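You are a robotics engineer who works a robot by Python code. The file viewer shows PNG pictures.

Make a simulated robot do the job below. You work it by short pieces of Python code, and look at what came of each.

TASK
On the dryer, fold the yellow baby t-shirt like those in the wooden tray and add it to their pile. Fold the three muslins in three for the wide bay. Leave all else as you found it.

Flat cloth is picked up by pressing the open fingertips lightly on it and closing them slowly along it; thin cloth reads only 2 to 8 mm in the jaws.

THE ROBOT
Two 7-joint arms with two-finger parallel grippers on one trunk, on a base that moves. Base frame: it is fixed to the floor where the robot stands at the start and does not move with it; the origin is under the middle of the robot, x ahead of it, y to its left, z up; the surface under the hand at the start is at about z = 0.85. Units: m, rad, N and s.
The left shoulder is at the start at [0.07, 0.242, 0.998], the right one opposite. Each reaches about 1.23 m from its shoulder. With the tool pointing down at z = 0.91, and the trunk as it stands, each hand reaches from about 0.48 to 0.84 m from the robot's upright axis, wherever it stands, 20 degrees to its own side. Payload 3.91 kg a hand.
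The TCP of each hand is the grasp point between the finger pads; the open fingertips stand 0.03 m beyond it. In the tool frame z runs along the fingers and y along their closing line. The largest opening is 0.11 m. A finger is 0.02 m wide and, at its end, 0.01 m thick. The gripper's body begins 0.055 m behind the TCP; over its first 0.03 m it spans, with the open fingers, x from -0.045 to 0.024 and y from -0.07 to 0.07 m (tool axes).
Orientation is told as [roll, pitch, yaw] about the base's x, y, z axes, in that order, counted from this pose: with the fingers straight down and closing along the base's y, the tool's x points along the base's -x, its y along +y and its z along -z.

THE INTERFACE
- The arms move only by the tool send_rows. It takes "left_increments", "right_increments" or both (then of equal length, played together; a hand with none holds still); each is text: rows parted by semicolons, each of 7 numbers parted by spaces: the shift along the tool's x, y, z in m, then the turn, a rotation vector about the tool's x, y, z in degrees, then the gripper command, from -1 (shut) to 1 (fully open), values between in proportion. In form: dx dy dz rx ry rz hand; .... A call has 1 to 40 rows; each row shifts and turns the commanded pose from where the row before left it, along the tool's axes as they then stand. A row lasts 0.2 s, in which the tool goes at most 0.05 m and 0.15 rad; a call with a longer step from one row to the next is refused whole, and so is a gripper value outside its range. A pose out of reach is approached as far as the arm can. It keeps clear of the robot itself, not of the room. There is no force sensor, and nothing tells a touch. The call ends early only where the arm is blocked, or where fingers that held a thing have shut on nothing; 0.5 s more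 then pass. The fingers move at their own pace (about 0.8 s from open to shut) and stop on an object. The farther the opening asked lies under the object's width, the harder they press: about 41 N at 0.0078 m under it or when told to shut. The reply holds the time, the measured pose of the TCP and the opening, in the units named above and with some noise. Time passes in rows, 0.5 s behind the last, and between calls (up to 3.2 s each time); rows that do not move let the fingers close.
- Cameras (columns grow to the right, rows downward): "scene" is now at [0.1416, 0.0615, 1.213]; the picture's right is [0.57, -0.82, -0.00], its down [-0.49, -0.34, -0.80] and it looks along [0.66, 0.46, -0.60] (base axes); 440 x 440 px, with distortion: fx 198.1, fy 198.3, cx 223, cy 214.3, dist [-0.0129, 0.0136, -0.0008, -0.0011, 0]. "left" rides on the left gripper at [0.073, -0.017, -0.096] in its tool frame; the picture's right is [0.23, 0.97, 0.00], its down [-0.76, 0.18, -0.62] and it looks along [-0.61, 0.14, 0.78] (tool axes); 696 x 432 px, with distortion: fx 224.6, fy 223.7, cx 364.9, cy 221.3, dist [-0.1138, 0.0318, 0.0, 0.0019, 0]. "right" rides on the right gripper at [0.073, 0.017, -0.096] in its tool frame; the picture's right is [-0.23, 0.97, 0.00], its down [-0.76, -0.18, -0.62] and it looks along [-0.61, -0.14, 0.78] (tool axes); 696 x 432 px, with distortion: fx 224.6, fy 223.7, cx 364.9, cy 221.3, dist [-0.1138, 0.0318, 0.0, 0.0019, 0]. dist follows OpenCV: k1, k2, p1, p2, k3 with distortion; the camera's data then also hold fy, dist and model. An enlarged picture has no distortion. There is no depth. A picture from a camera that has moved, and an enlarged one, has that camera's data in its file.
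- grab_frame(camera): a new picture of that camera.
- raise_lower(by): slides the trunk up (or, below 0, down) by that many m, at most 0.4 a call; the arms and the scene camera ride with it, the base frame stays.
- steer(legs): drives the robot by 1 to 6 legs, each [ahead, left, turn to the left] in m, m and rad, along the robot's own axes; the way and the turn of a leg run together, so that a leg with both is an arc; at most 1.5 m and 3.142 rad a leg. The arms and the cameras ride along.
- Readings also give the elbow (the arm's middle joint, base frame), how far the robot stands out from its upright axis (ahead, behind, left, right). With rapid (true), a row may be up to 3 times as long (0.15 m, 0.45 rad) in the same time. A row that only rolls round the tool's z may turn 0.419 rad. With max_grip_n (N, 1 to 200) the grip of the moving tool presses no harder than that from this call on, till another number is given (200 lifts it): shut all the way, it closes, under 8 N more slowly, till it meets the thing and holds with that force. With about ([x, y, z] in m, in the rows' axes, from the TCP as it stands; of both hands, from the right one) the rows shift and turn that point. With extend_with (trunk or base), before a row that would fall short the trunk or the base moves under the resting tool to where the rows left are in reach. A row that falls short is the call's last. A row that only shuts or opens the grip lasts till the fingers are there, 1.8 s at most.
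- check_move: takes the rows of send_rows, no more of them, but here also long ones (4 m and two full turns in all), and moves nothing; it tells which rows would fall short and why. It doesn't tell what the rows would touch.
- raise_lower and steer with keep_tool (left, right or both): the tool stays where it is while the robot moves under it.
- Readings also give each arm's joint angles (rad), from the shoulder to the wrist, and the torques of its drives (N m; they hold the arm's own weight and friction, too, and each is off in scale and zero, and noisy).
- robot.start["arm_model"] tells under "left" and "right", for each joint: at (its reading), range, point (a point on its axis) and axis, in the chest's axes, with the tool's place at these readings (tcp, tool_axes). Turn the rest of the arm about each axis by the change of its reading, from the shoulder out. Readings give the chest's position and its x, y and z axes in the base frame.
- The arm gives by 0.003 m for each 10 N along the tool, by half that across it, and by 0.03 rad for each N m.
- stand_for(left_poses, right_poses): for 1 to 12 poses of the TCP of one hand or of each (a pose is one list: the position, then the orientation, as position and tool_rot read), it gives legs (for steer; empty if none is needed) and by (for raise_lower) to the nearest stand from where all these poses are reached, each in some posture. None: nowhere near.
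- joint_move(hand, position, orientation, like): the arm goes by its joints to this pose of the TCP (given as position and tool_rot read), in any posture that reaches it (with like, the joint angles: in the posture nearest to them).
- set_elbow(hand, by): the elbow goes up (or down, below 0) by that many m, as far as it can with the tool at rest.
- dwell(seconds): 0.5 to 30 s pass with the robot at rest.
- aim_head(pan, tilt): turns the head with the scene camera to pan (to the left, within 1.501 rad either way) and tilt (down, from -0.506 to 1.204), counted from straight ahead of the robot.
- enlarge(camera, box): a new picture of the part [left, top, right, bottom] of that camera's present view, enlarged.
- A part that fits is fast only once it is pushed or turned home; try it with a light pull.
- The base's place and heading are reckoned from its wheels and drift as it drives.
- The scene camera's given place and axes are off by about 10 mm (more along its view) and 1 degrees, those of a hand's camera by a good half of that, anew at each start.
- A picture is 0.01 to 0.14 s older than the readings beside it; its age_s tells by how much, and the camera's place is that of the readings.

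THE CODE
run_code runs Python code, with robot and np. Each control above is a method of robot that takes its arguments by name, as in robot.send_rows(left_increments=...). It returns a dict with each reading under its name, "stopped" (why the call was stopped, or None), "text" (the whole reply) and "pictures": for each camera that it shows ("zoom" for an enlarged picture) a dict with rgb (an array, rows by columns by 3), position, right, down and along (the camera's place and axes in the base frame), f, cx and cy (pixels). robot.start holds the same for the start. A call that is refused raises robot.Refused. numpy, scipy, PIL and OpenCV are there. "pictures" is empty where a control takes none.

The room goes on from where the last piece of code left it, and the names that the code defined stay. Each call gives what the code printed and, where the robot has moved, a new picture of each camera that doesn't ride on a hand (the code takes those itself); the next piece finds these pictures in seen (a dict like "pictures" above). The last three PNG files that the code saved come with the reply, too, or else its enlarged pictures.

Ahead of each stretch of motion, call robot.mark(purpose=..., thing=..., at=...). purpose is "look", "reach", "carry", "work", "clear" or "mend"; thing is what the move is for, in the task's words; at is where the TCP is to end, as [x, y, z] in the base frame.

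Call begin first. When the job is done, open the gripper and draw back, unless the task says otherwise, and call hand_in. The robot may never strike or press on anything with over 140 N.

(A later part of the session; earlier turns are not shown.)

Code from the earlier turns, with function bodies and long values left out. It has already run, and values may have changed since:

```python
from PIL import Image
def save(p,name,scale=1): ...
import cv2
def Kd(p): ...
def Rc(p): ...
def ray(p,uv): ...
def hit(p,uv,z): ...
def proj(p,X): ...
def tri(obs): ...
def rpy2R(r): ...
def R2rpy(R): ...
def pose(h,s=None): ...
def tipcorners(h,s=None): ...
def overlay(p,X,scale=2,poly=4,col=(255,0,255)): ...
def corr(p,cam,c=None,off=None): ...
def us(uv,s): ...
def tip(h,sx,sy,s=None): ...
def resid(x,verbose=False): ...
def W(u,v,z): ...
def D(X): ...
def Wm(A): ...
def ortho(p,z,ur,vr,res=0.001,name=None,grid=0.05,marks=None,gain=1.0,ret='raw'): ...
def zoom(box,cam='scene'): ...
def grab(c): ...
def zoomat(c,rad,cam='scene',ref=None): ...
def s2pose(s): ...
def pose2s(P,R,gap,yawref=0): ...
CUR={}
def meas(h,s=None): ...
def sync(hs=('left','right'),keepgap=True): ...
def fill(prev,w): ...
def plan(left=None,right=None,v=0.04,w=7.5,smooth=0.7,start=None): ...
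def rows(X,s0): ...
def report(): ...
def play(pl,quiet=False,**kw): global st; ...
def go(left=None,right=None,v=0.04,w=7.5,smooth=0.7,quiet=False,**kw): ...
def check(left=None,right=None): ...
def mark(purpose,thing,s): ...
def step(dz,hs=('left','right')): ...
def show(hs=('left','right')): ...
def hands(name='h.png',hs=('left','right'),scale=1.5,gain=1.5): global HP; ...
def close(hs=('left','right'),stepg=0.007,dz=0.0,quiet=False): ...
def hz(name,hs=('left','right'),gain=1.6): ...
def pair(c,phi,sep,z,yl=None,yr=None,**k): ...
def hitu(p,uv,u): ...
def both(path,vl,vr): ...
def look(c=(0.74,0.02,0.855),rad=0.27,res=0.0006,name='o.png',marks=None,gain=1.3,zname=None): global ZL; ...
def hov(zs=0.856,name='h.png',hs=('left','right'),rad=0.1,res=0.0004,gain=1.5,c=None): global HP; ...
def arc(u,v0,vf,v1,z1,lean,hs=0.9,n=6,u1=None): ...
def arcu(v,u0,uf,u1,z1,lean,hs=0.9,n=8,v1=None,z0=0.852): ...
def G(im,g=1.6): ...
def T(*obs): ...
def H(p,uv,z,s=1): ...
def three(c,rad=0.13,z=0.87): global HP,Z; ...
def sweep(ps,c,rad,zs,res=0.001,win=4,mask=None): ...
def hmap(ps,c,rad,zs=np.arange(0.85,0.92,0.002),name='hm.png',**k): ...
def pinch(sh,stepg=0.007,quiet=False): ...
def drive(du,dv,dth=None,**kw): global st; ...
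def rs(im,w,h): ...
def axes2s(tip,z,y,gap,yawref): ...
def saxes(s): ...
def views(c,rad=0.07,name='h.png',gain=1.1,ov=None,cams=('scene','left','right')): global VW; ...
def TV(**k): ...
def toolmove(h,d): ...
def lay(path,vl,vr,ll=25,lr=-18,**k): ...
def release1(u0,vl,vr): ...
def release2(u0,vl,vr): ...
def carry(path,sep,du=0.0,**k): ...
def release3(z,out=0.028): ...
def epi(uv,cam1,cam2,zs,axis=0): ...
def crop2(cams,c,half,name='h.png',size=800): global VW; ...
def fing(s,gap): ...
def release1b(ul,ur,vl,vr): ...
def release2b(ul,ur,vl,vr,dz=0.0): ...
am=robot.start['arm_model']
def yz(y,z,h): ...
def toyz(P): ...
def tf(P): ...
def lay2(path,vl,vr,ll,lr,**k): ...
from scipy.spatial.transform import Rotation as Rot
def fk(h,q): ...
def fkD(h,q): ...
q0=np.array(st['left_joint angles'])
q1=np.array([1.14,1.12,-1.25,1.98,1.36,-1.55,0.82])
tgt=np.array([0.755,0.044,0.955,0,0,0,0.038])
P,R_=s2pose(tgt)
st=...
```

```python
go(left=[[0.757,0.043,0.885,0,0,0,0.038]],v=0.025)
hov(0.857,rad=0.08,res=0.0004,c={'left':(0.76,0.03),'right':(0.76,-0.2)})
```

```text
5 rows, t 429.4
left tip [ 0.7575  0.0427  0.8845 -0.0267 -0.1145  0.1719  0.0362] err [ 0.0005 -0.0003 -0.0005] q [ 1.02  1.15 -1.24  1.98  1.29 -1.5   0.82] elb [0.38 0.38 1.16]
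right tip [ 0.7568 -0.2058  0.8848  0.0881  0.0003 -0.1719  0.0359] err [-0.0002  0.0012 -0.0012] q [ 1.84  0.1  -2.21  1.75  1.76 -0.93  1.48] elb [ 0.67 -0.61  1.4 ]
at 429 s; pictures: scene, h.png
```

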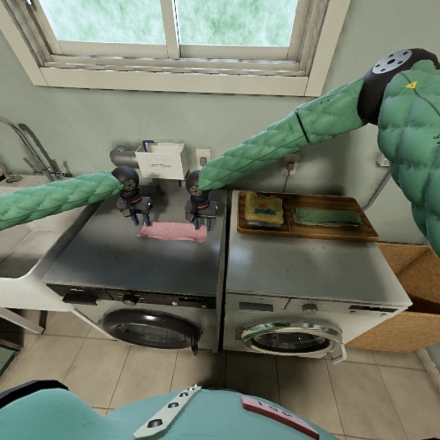

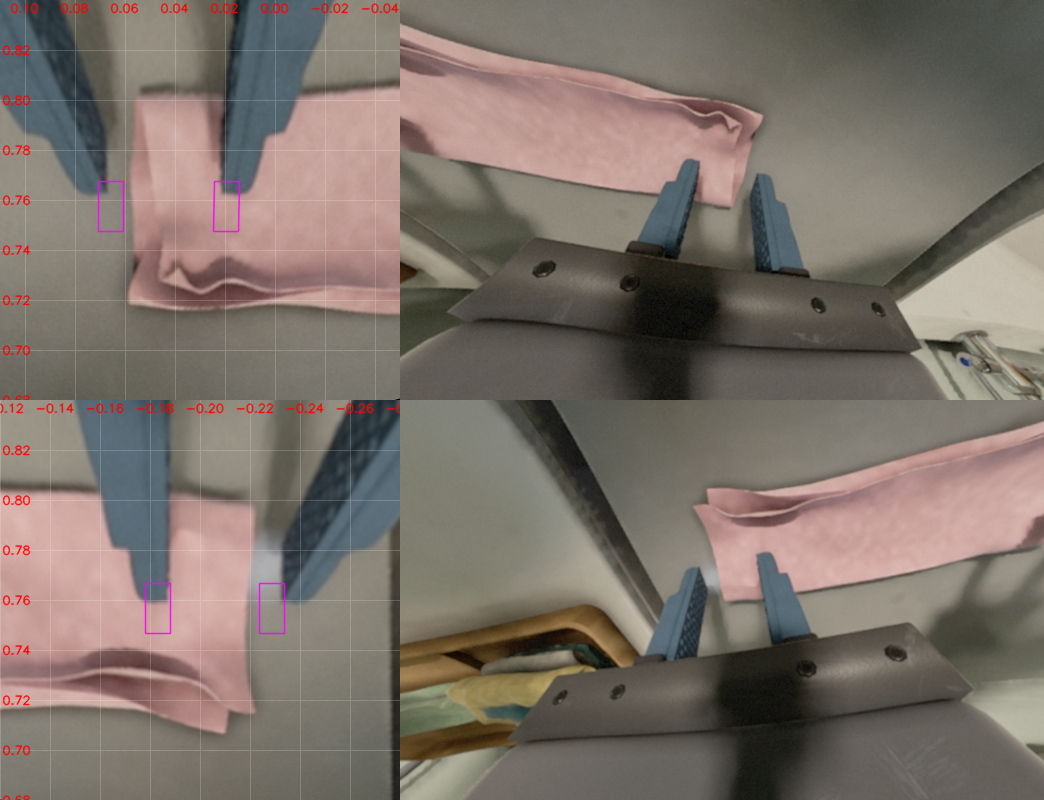

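```python
go(left=[[0.757,0.0405,0.866,0,0,0,0.042],[0.757,0.0405,0.849]],right=[[0.757,-0.2045,0.866,0,0,0,0.04],[0.757,-0.2045,0.848]],v=0.012,smooth=0.4)
pinch({'left':(0,-0.018),'right':(0,0.017)})
hz('a.png',('left','right'))
mark('carry','pink muslin',[0.897,-0.84,0.885])
carry([(0.757,-0.084,0.875),(0.76,-0.10,0.915)],0.215,0.0,v=0.015)
views((0.76,-0.10,0.90),0.15,gain=1.2)
```

```text
5 rows, t 430.9
left tip [ 0.7574  0.0408  0.852  -0.0265 -0.1146  0.0001  0.0421] err [0.0004 0.0003 0.003 ] q [ 0.99  1.13 -1.25  1.96  1.25 -1.46  0.82] elb [0.38 0.37 1.14]
right tip [ 0.7569 -0.203   0.8508  0.2032 -0.1128 -0.5161  0.0389] err [-0.0001  0.0015  0.0028] q [ 1.8   0.08 -2.24  1.72  1.73 -0.9   1.49] elb [ 0.68 -0.6   1.38]
8 rows, t 432.6
left tip [ 0.7578  0.023   0.8524 -0.0834 -0.4012 -0.114   0.0086] err [0.0008 0.0005 0.0034] q [ 1.    1.11 -1.28  1.97  1.25 -1.46  0.85] elb [0.39 0.37 1.14]
right tip [ 0.7577 -0.1874  0.851  -0.0838 -0.1146  0.0002  0.0089] err [0.0007 0.0001 0.003 ] q [ 1.79  0.05 -2.22  1.69  1.74 -0.92  1.5 ] elb [ 0.68 -0.59  1.37]
7 rows, t 434.6
left tip [ 0.7601  0.0073  0.9146 -0.0838 -0.1146  0.0002  0.0027] err [ 0.0001 -0.0002 -0.0004] q [ 1.07  1.1  -1.23  2.01  1.31 -1.56  0.88] elb [0.4  0.37 1.16]
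right tip [ 0.7597 -0.2063  0.9137 -0.0265  0.1146 -0.0001  0.0084] err [-0.0003  0.0012 -0.0013] q [ 1.87  0.11 -2.19  1.76  1.8  -0.96  1.47] elb [ 0.67 -0.62  1.42]
at 435 s; pictures: scene, a.png, h.png
```

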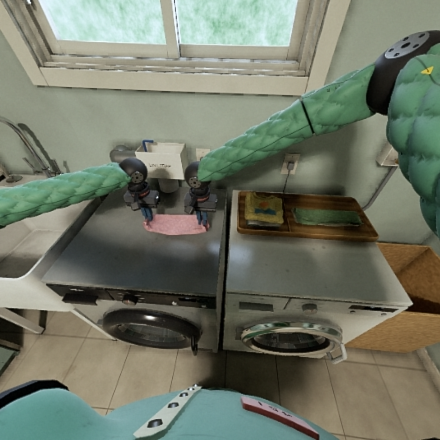

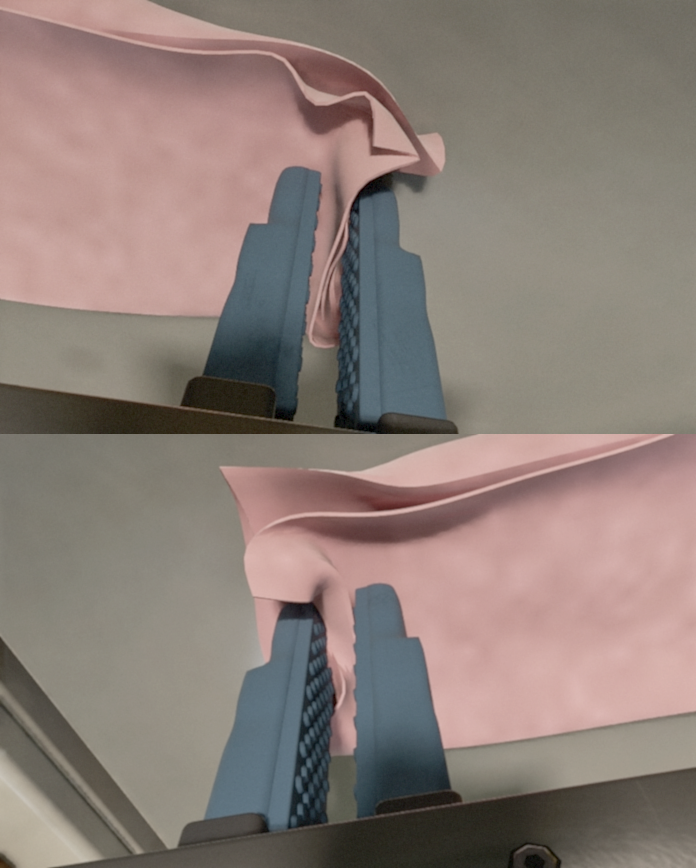

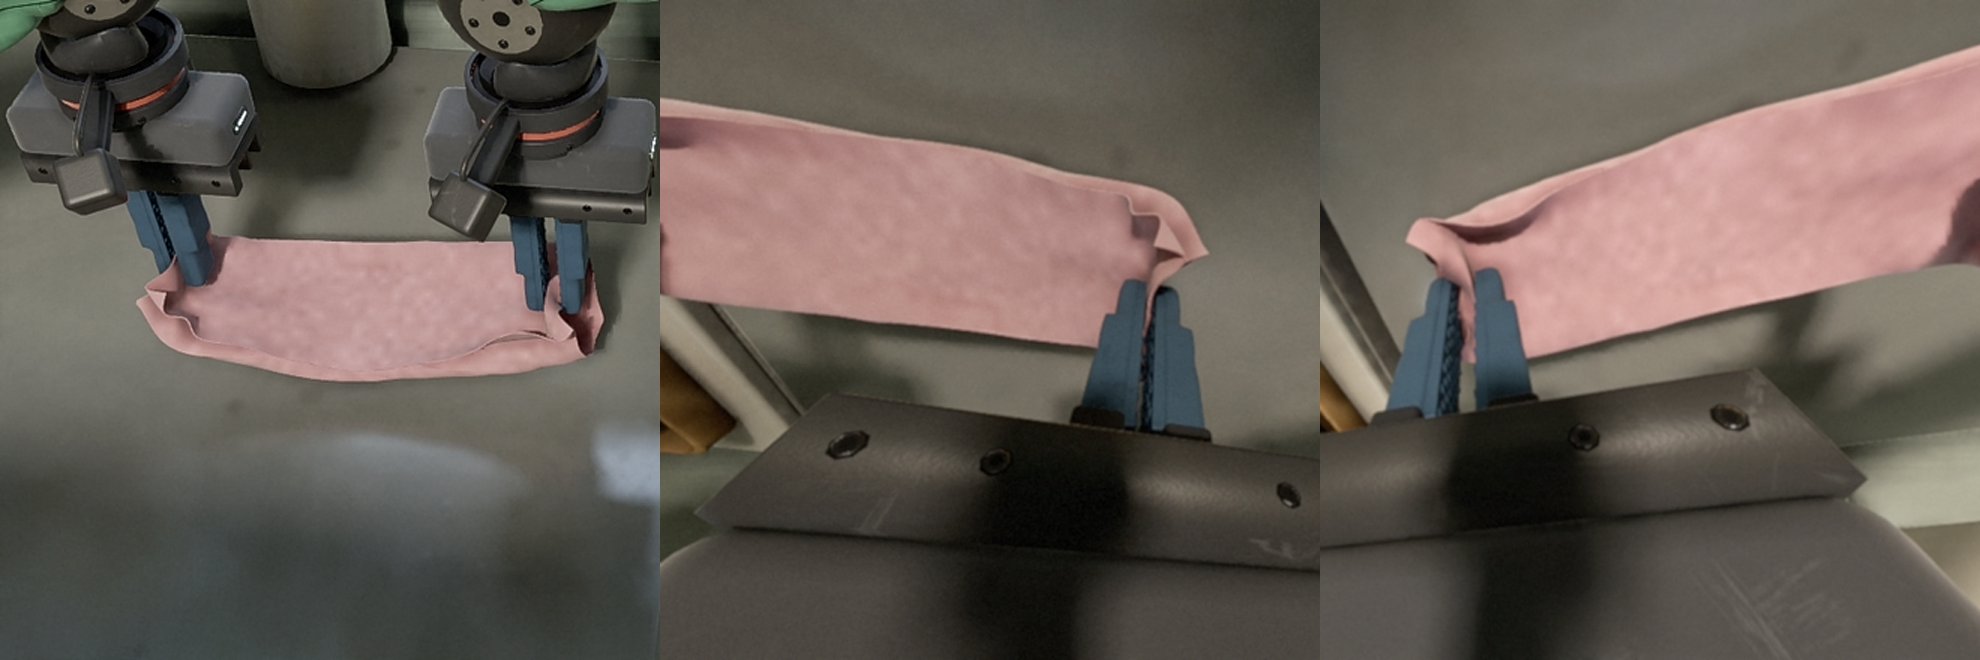

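```python
pth=[(0.77,-0.14,0.965),(0.795,-0.24,1.0),(0.86,-0.55,1.008),(0.893,-0.72,0.985),(0.898,-0.733,0.945)]
check([[a[0],a[1]+0.109,a[2]] for a in pth],[[a[0],a[1]-0.109,a[2]] for a in pth])
carry(pth,0.218,0.0,v=0.026)
views((0.897,-0.731,0.90),0.17,gain=1.2)
```

```text
every row is in reach
29 rows, t 441.6
left tip [ 0.8979 -0.6241  0.9433 -0.0837 -0.1148 -0.1144  0.0027] err [-0.0001 -0.0001 -0.0017] q [ 1.29 -0.05 -1.35  1.18  1.21 -1.66  1.19] elb [ 0.67 -0.17  1.14]
right tip [ 0.8981 -0.8408  0.9431 -0.0265 -0.0001 -0.1146  0.0084] err [ 0.0001  0.0012 -0.0019] q [ 1.83  1.   -2.14  1.57  1.71 -1.22  0.49] elb [ 0.45 -1.02  1.34]
at 442 s; pictures: scene, h.png
```

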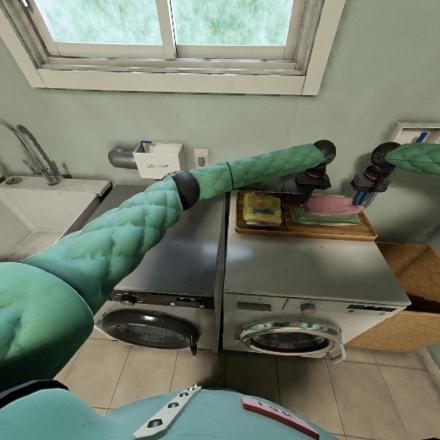

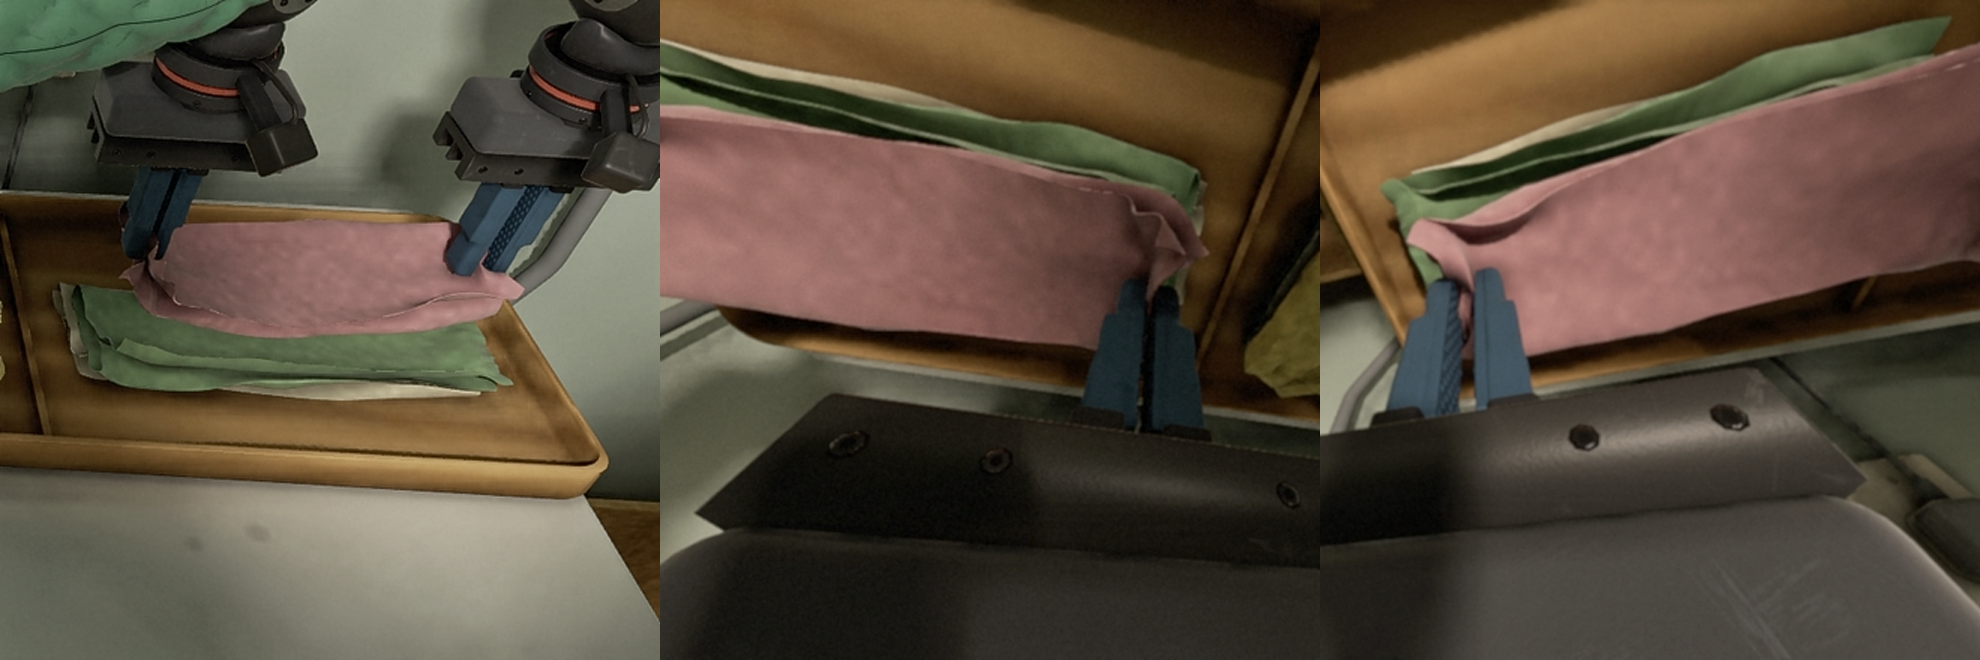

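```python
carry([(0.898,-0.734,0.91),(0.899,-0.734,0.885)],0.215,0.0,v=0.012,smooth=0.5)
views((0.897,-0.731,0.88),0.17,gain=1.3)
```

```text
7 rows, t 443.4
left tip [ 0.8992 -0.6263  0.8838 -0.0837 -0.1148 -0.1144  0.0027] err [ 0.0002  0.0002 -0.0012] q [ 1.24 -0.06 -1.39  1.13  1.18 -1.6   1.17] elb [ 0.66 -0.17  1.11]
right tip [ 0.8985 -0.8408  0.8829 -0.0266  0.1145 -0.1146  0.0084] err [-0.0005  0.0007 -0.0021] q [ 1.75  0.98 -2.15  1.54  1.69 -1.13  0.49] elb [ 0.47 -1.02  1.32]
at 443 s; pictures: scene, h.png
```

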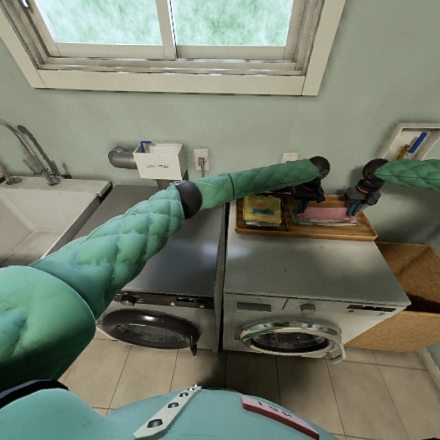

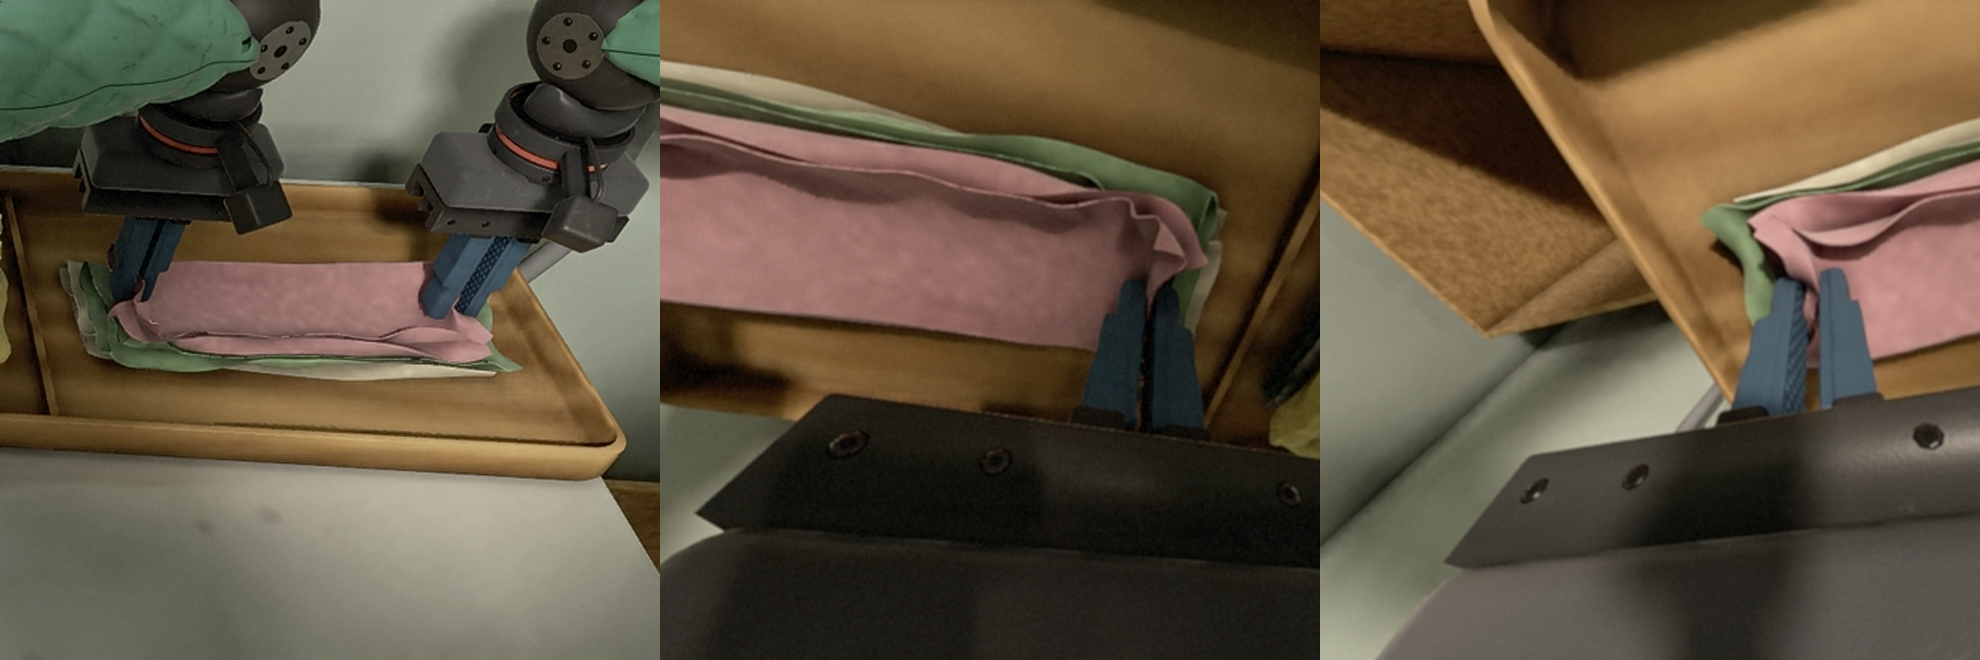

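```python
mark('clear','pink muslin',[0.899,-0.873,0.93])
release3(0.877,out=0.032)
report()
views((0.897,-0.731,0.88),0.17,gain=1.3)
look((0.90,-0.66,0.875),0.3,0.0006,zname='z.png')
```

```text
left tip [ 0.8992 -0.5947  0.9271 -0.0838 -0.0003 -0.2292  0.0208] err [ 0.0002 -0.0002 -0.0011] q [ 1.28  0.   -1.37  1.23  1.22 -1.65  1.19] elb [ 0.67 -0.14  1.13]
right tip [ 0.8982 -0.8727  0.9279 -0.0268  0.1145 -0.2865  0.0186] err [-0.0008  0.0008 -0.0012] q [ 1.81  1.02 -2.16  1.53  1.72 -1.19  0.43] elb [ 0.45 -1.03  1.34]
at 446 s; pictures: scene, h.png, o.png, z.png
```

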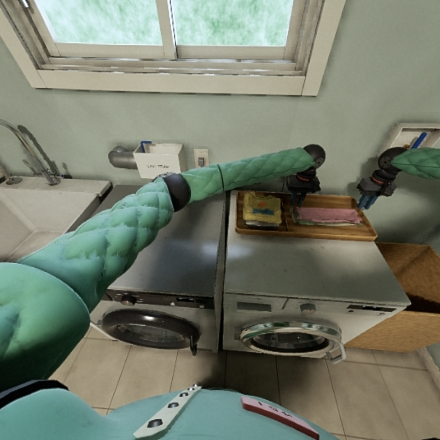

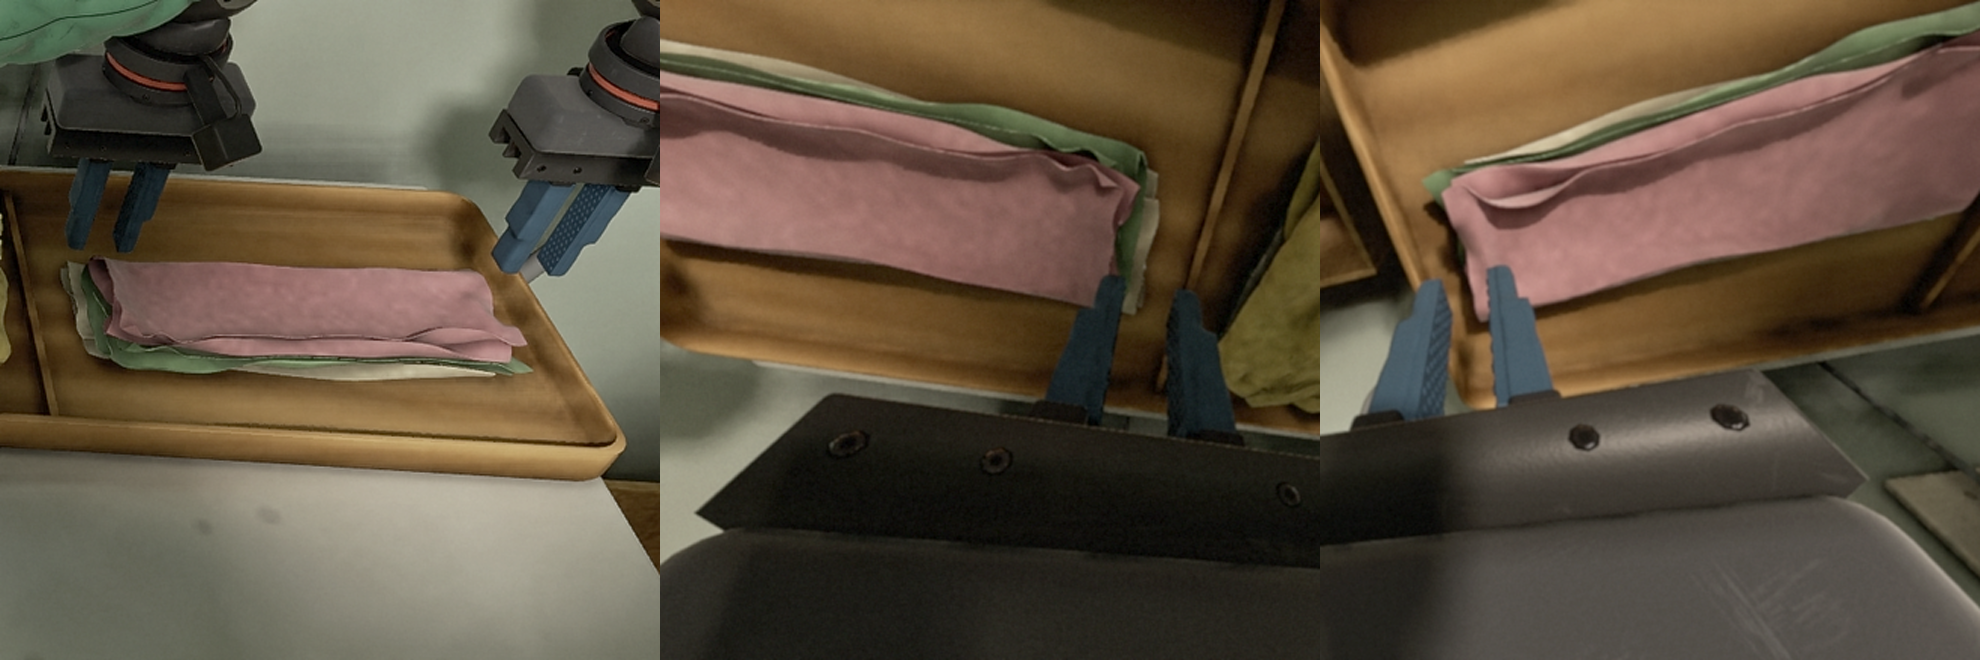

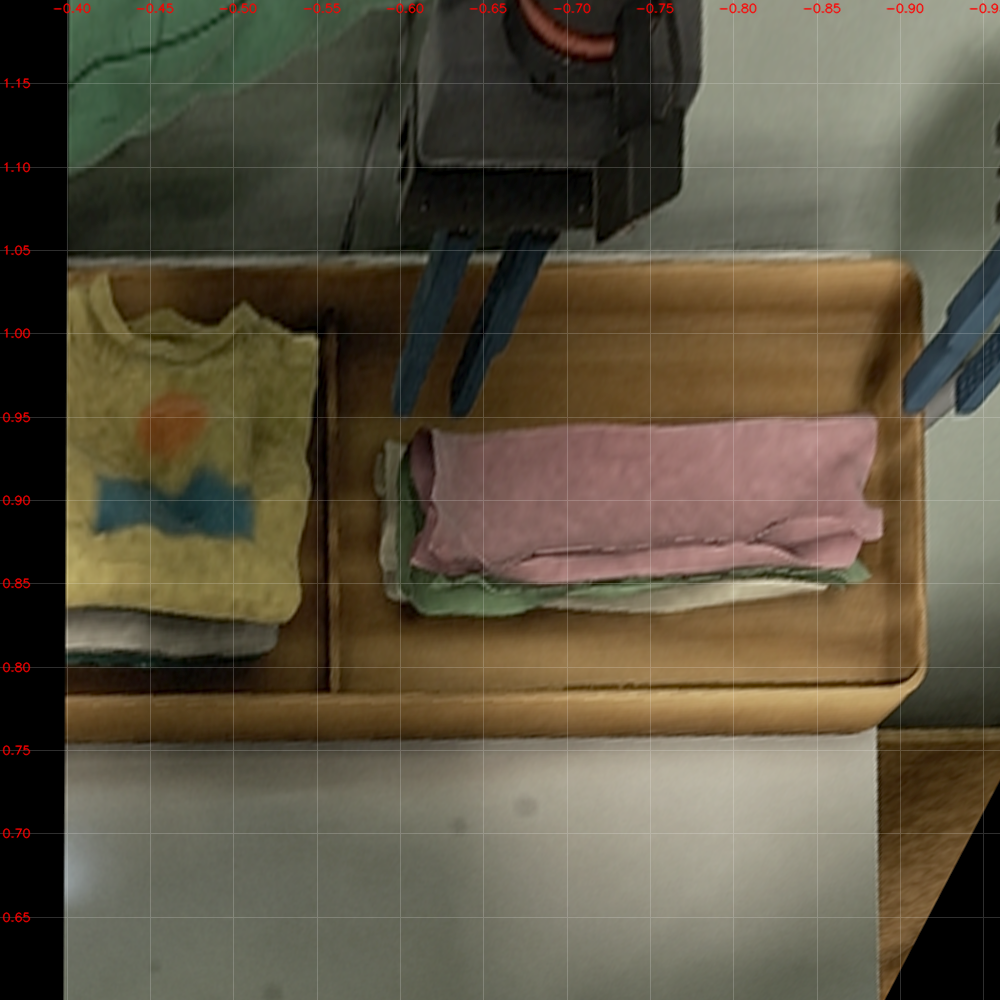

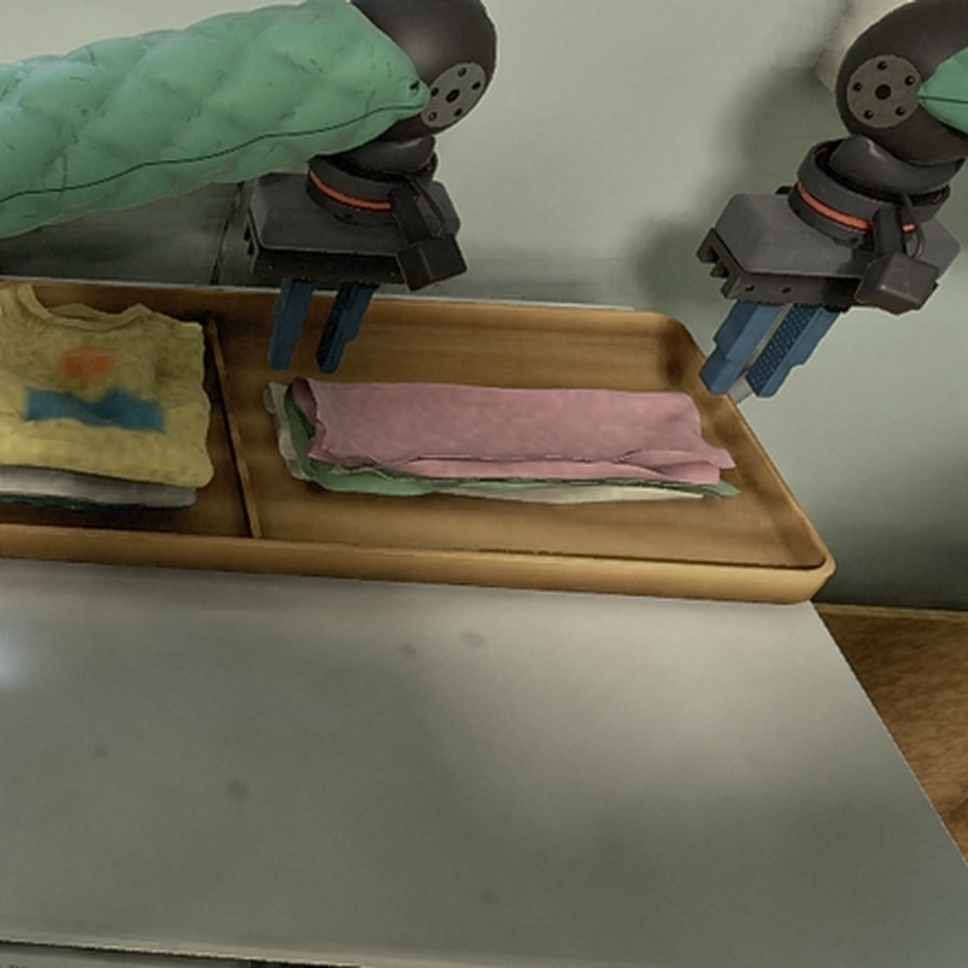

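```python
L=[[0.87,-0.55,1.0,0,0,0,0.04],[0.76,-0.33,1.08,0,0,0,0.09],[0.68,-0.08,1.10,0,0,0,0.11]]
R=[[0.87,-0.86,1.0,0,0,0,0.04],[0.76,-0.82,1.08,0,0,0,0.09],[0.66,-0.76,1.10,0,0,0,0.11]]
check(L,R)
mark('clear','muslins and yellow t-shirt',R[-1])
go(L,R,v=0.04)
look((0.90,-0.62,0.88),0.32,0.0006,zname='z.png')
p_=grab('right'); Image.fromarray(cv2.resize(G(p_['rgb'],1.3),None,fx=2,fy=2,interpolation=cv2.INTER_CUBIC)).save('r.png')
```

```text
every row is in reach
17 rows, t 450.7
left tip [ 0.6783 -0.0799  1.1001 -0.0257 -0.4012 -0.229   0.1094] err [-0.0017  0.0001  0.0001] q [ 1.42  1.08 -1.29  2.25  1.59 -1.73  1.17] elb [0.44 0.36 1.25]
right tip [ 0.6581 -0.7588  1.0992 -0.084  -0.1717  0.1148  0.1096] err [-0.0019  0.0012 -0.0008] q [ 2.14  1.33 -2.11  2.21  1.68 -1.51  0.83] elb [ 0.29 -1.1   1.35]
at 451 s; pictures: scene, o.png, z.png, r.png
```

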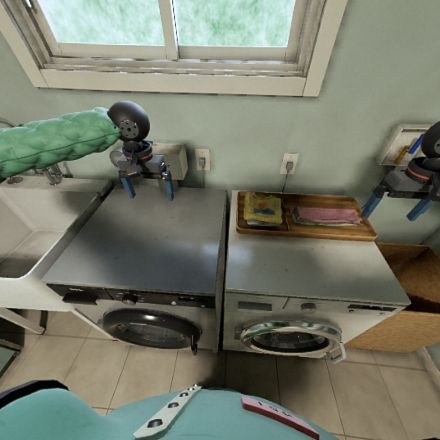

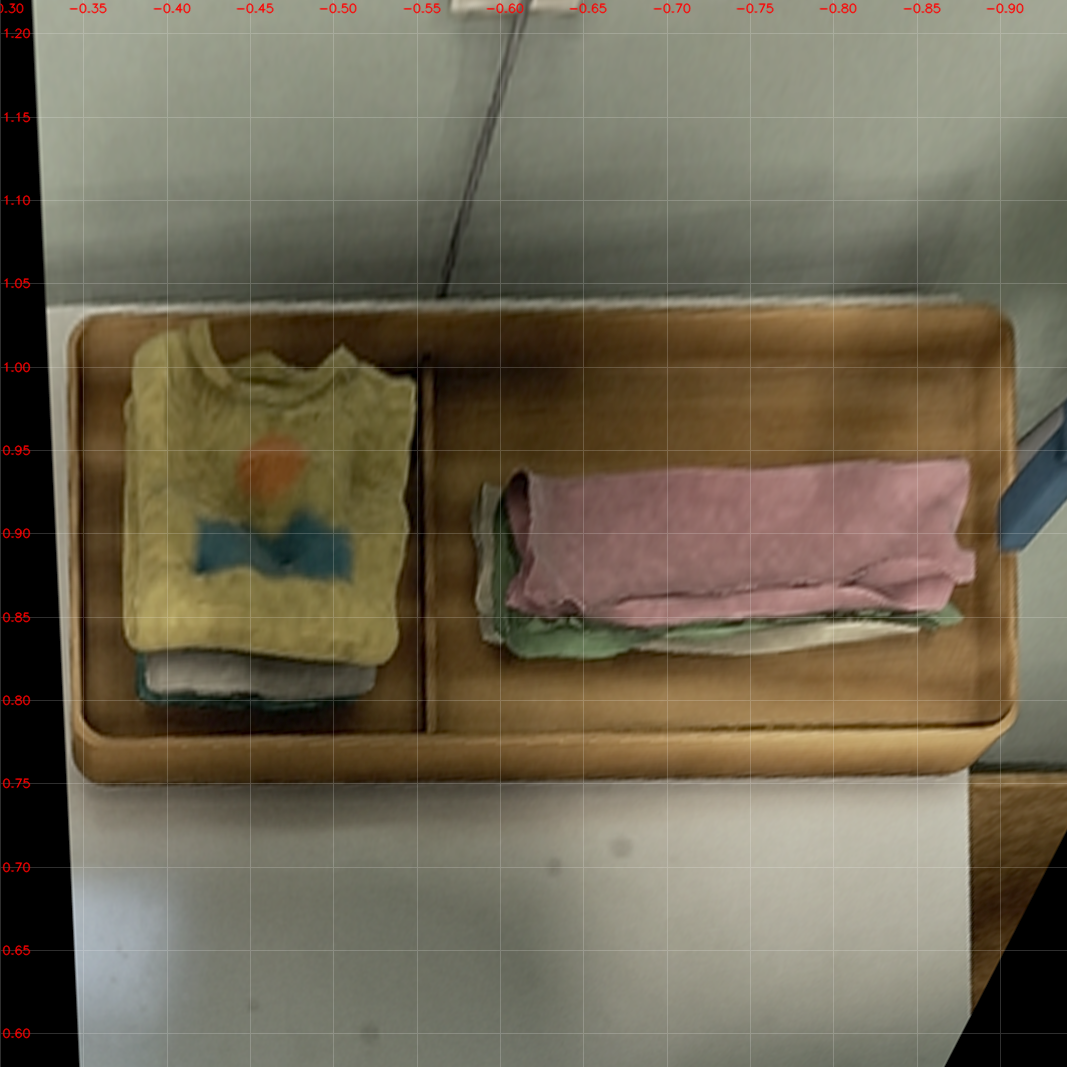

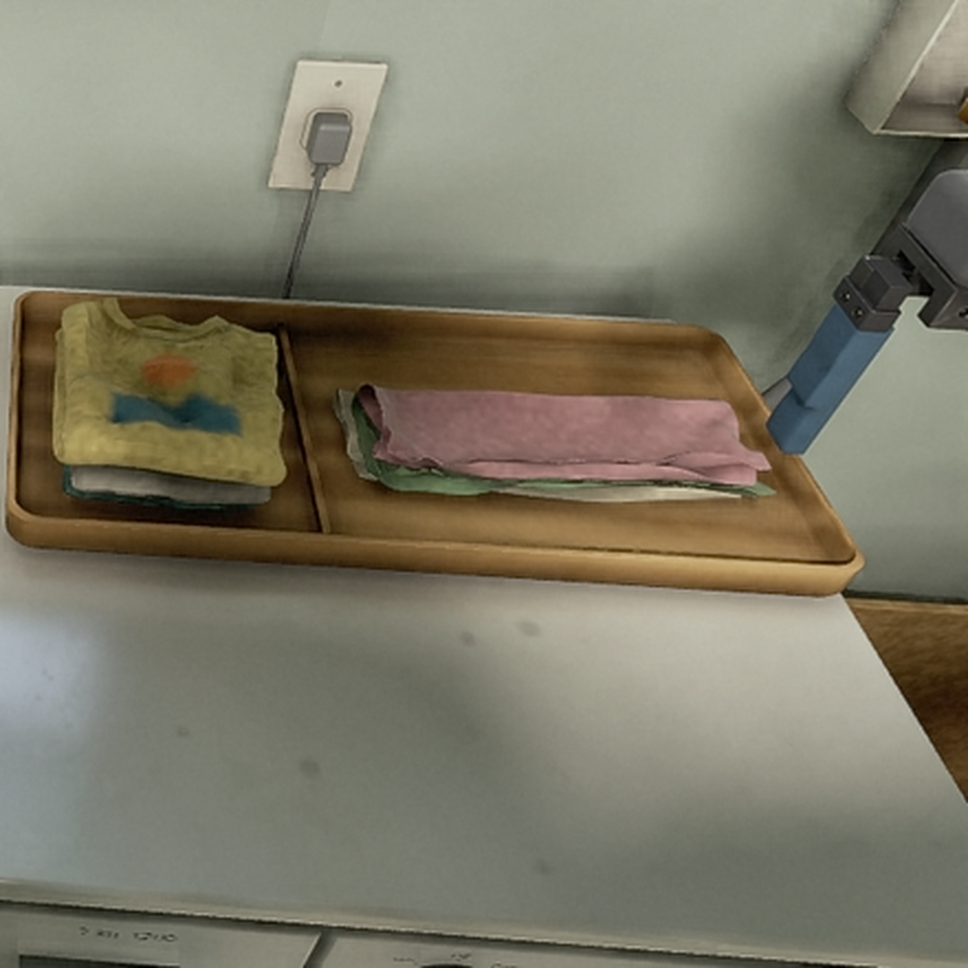

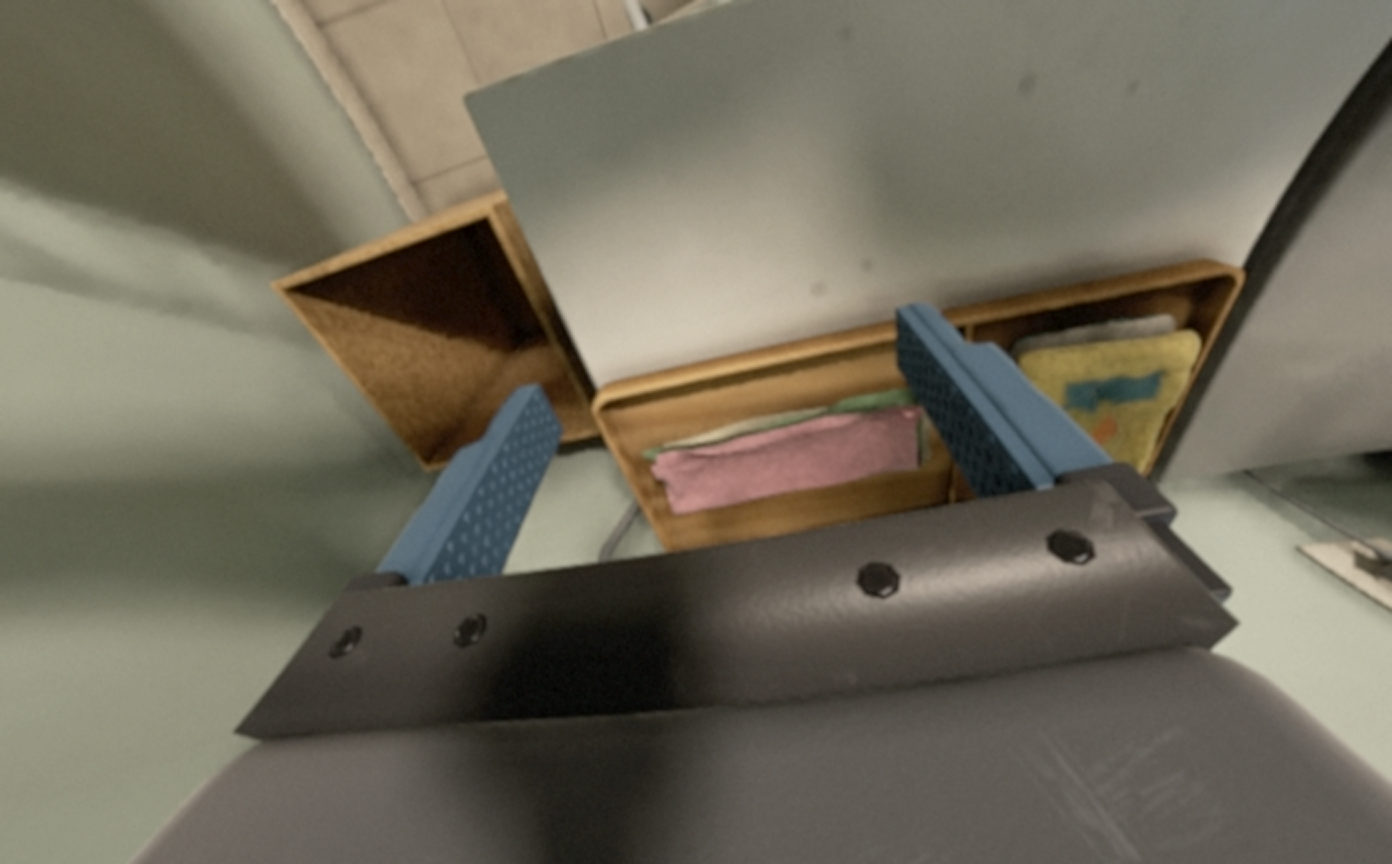

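Request:
hand_in()

```text
Handed in.
```

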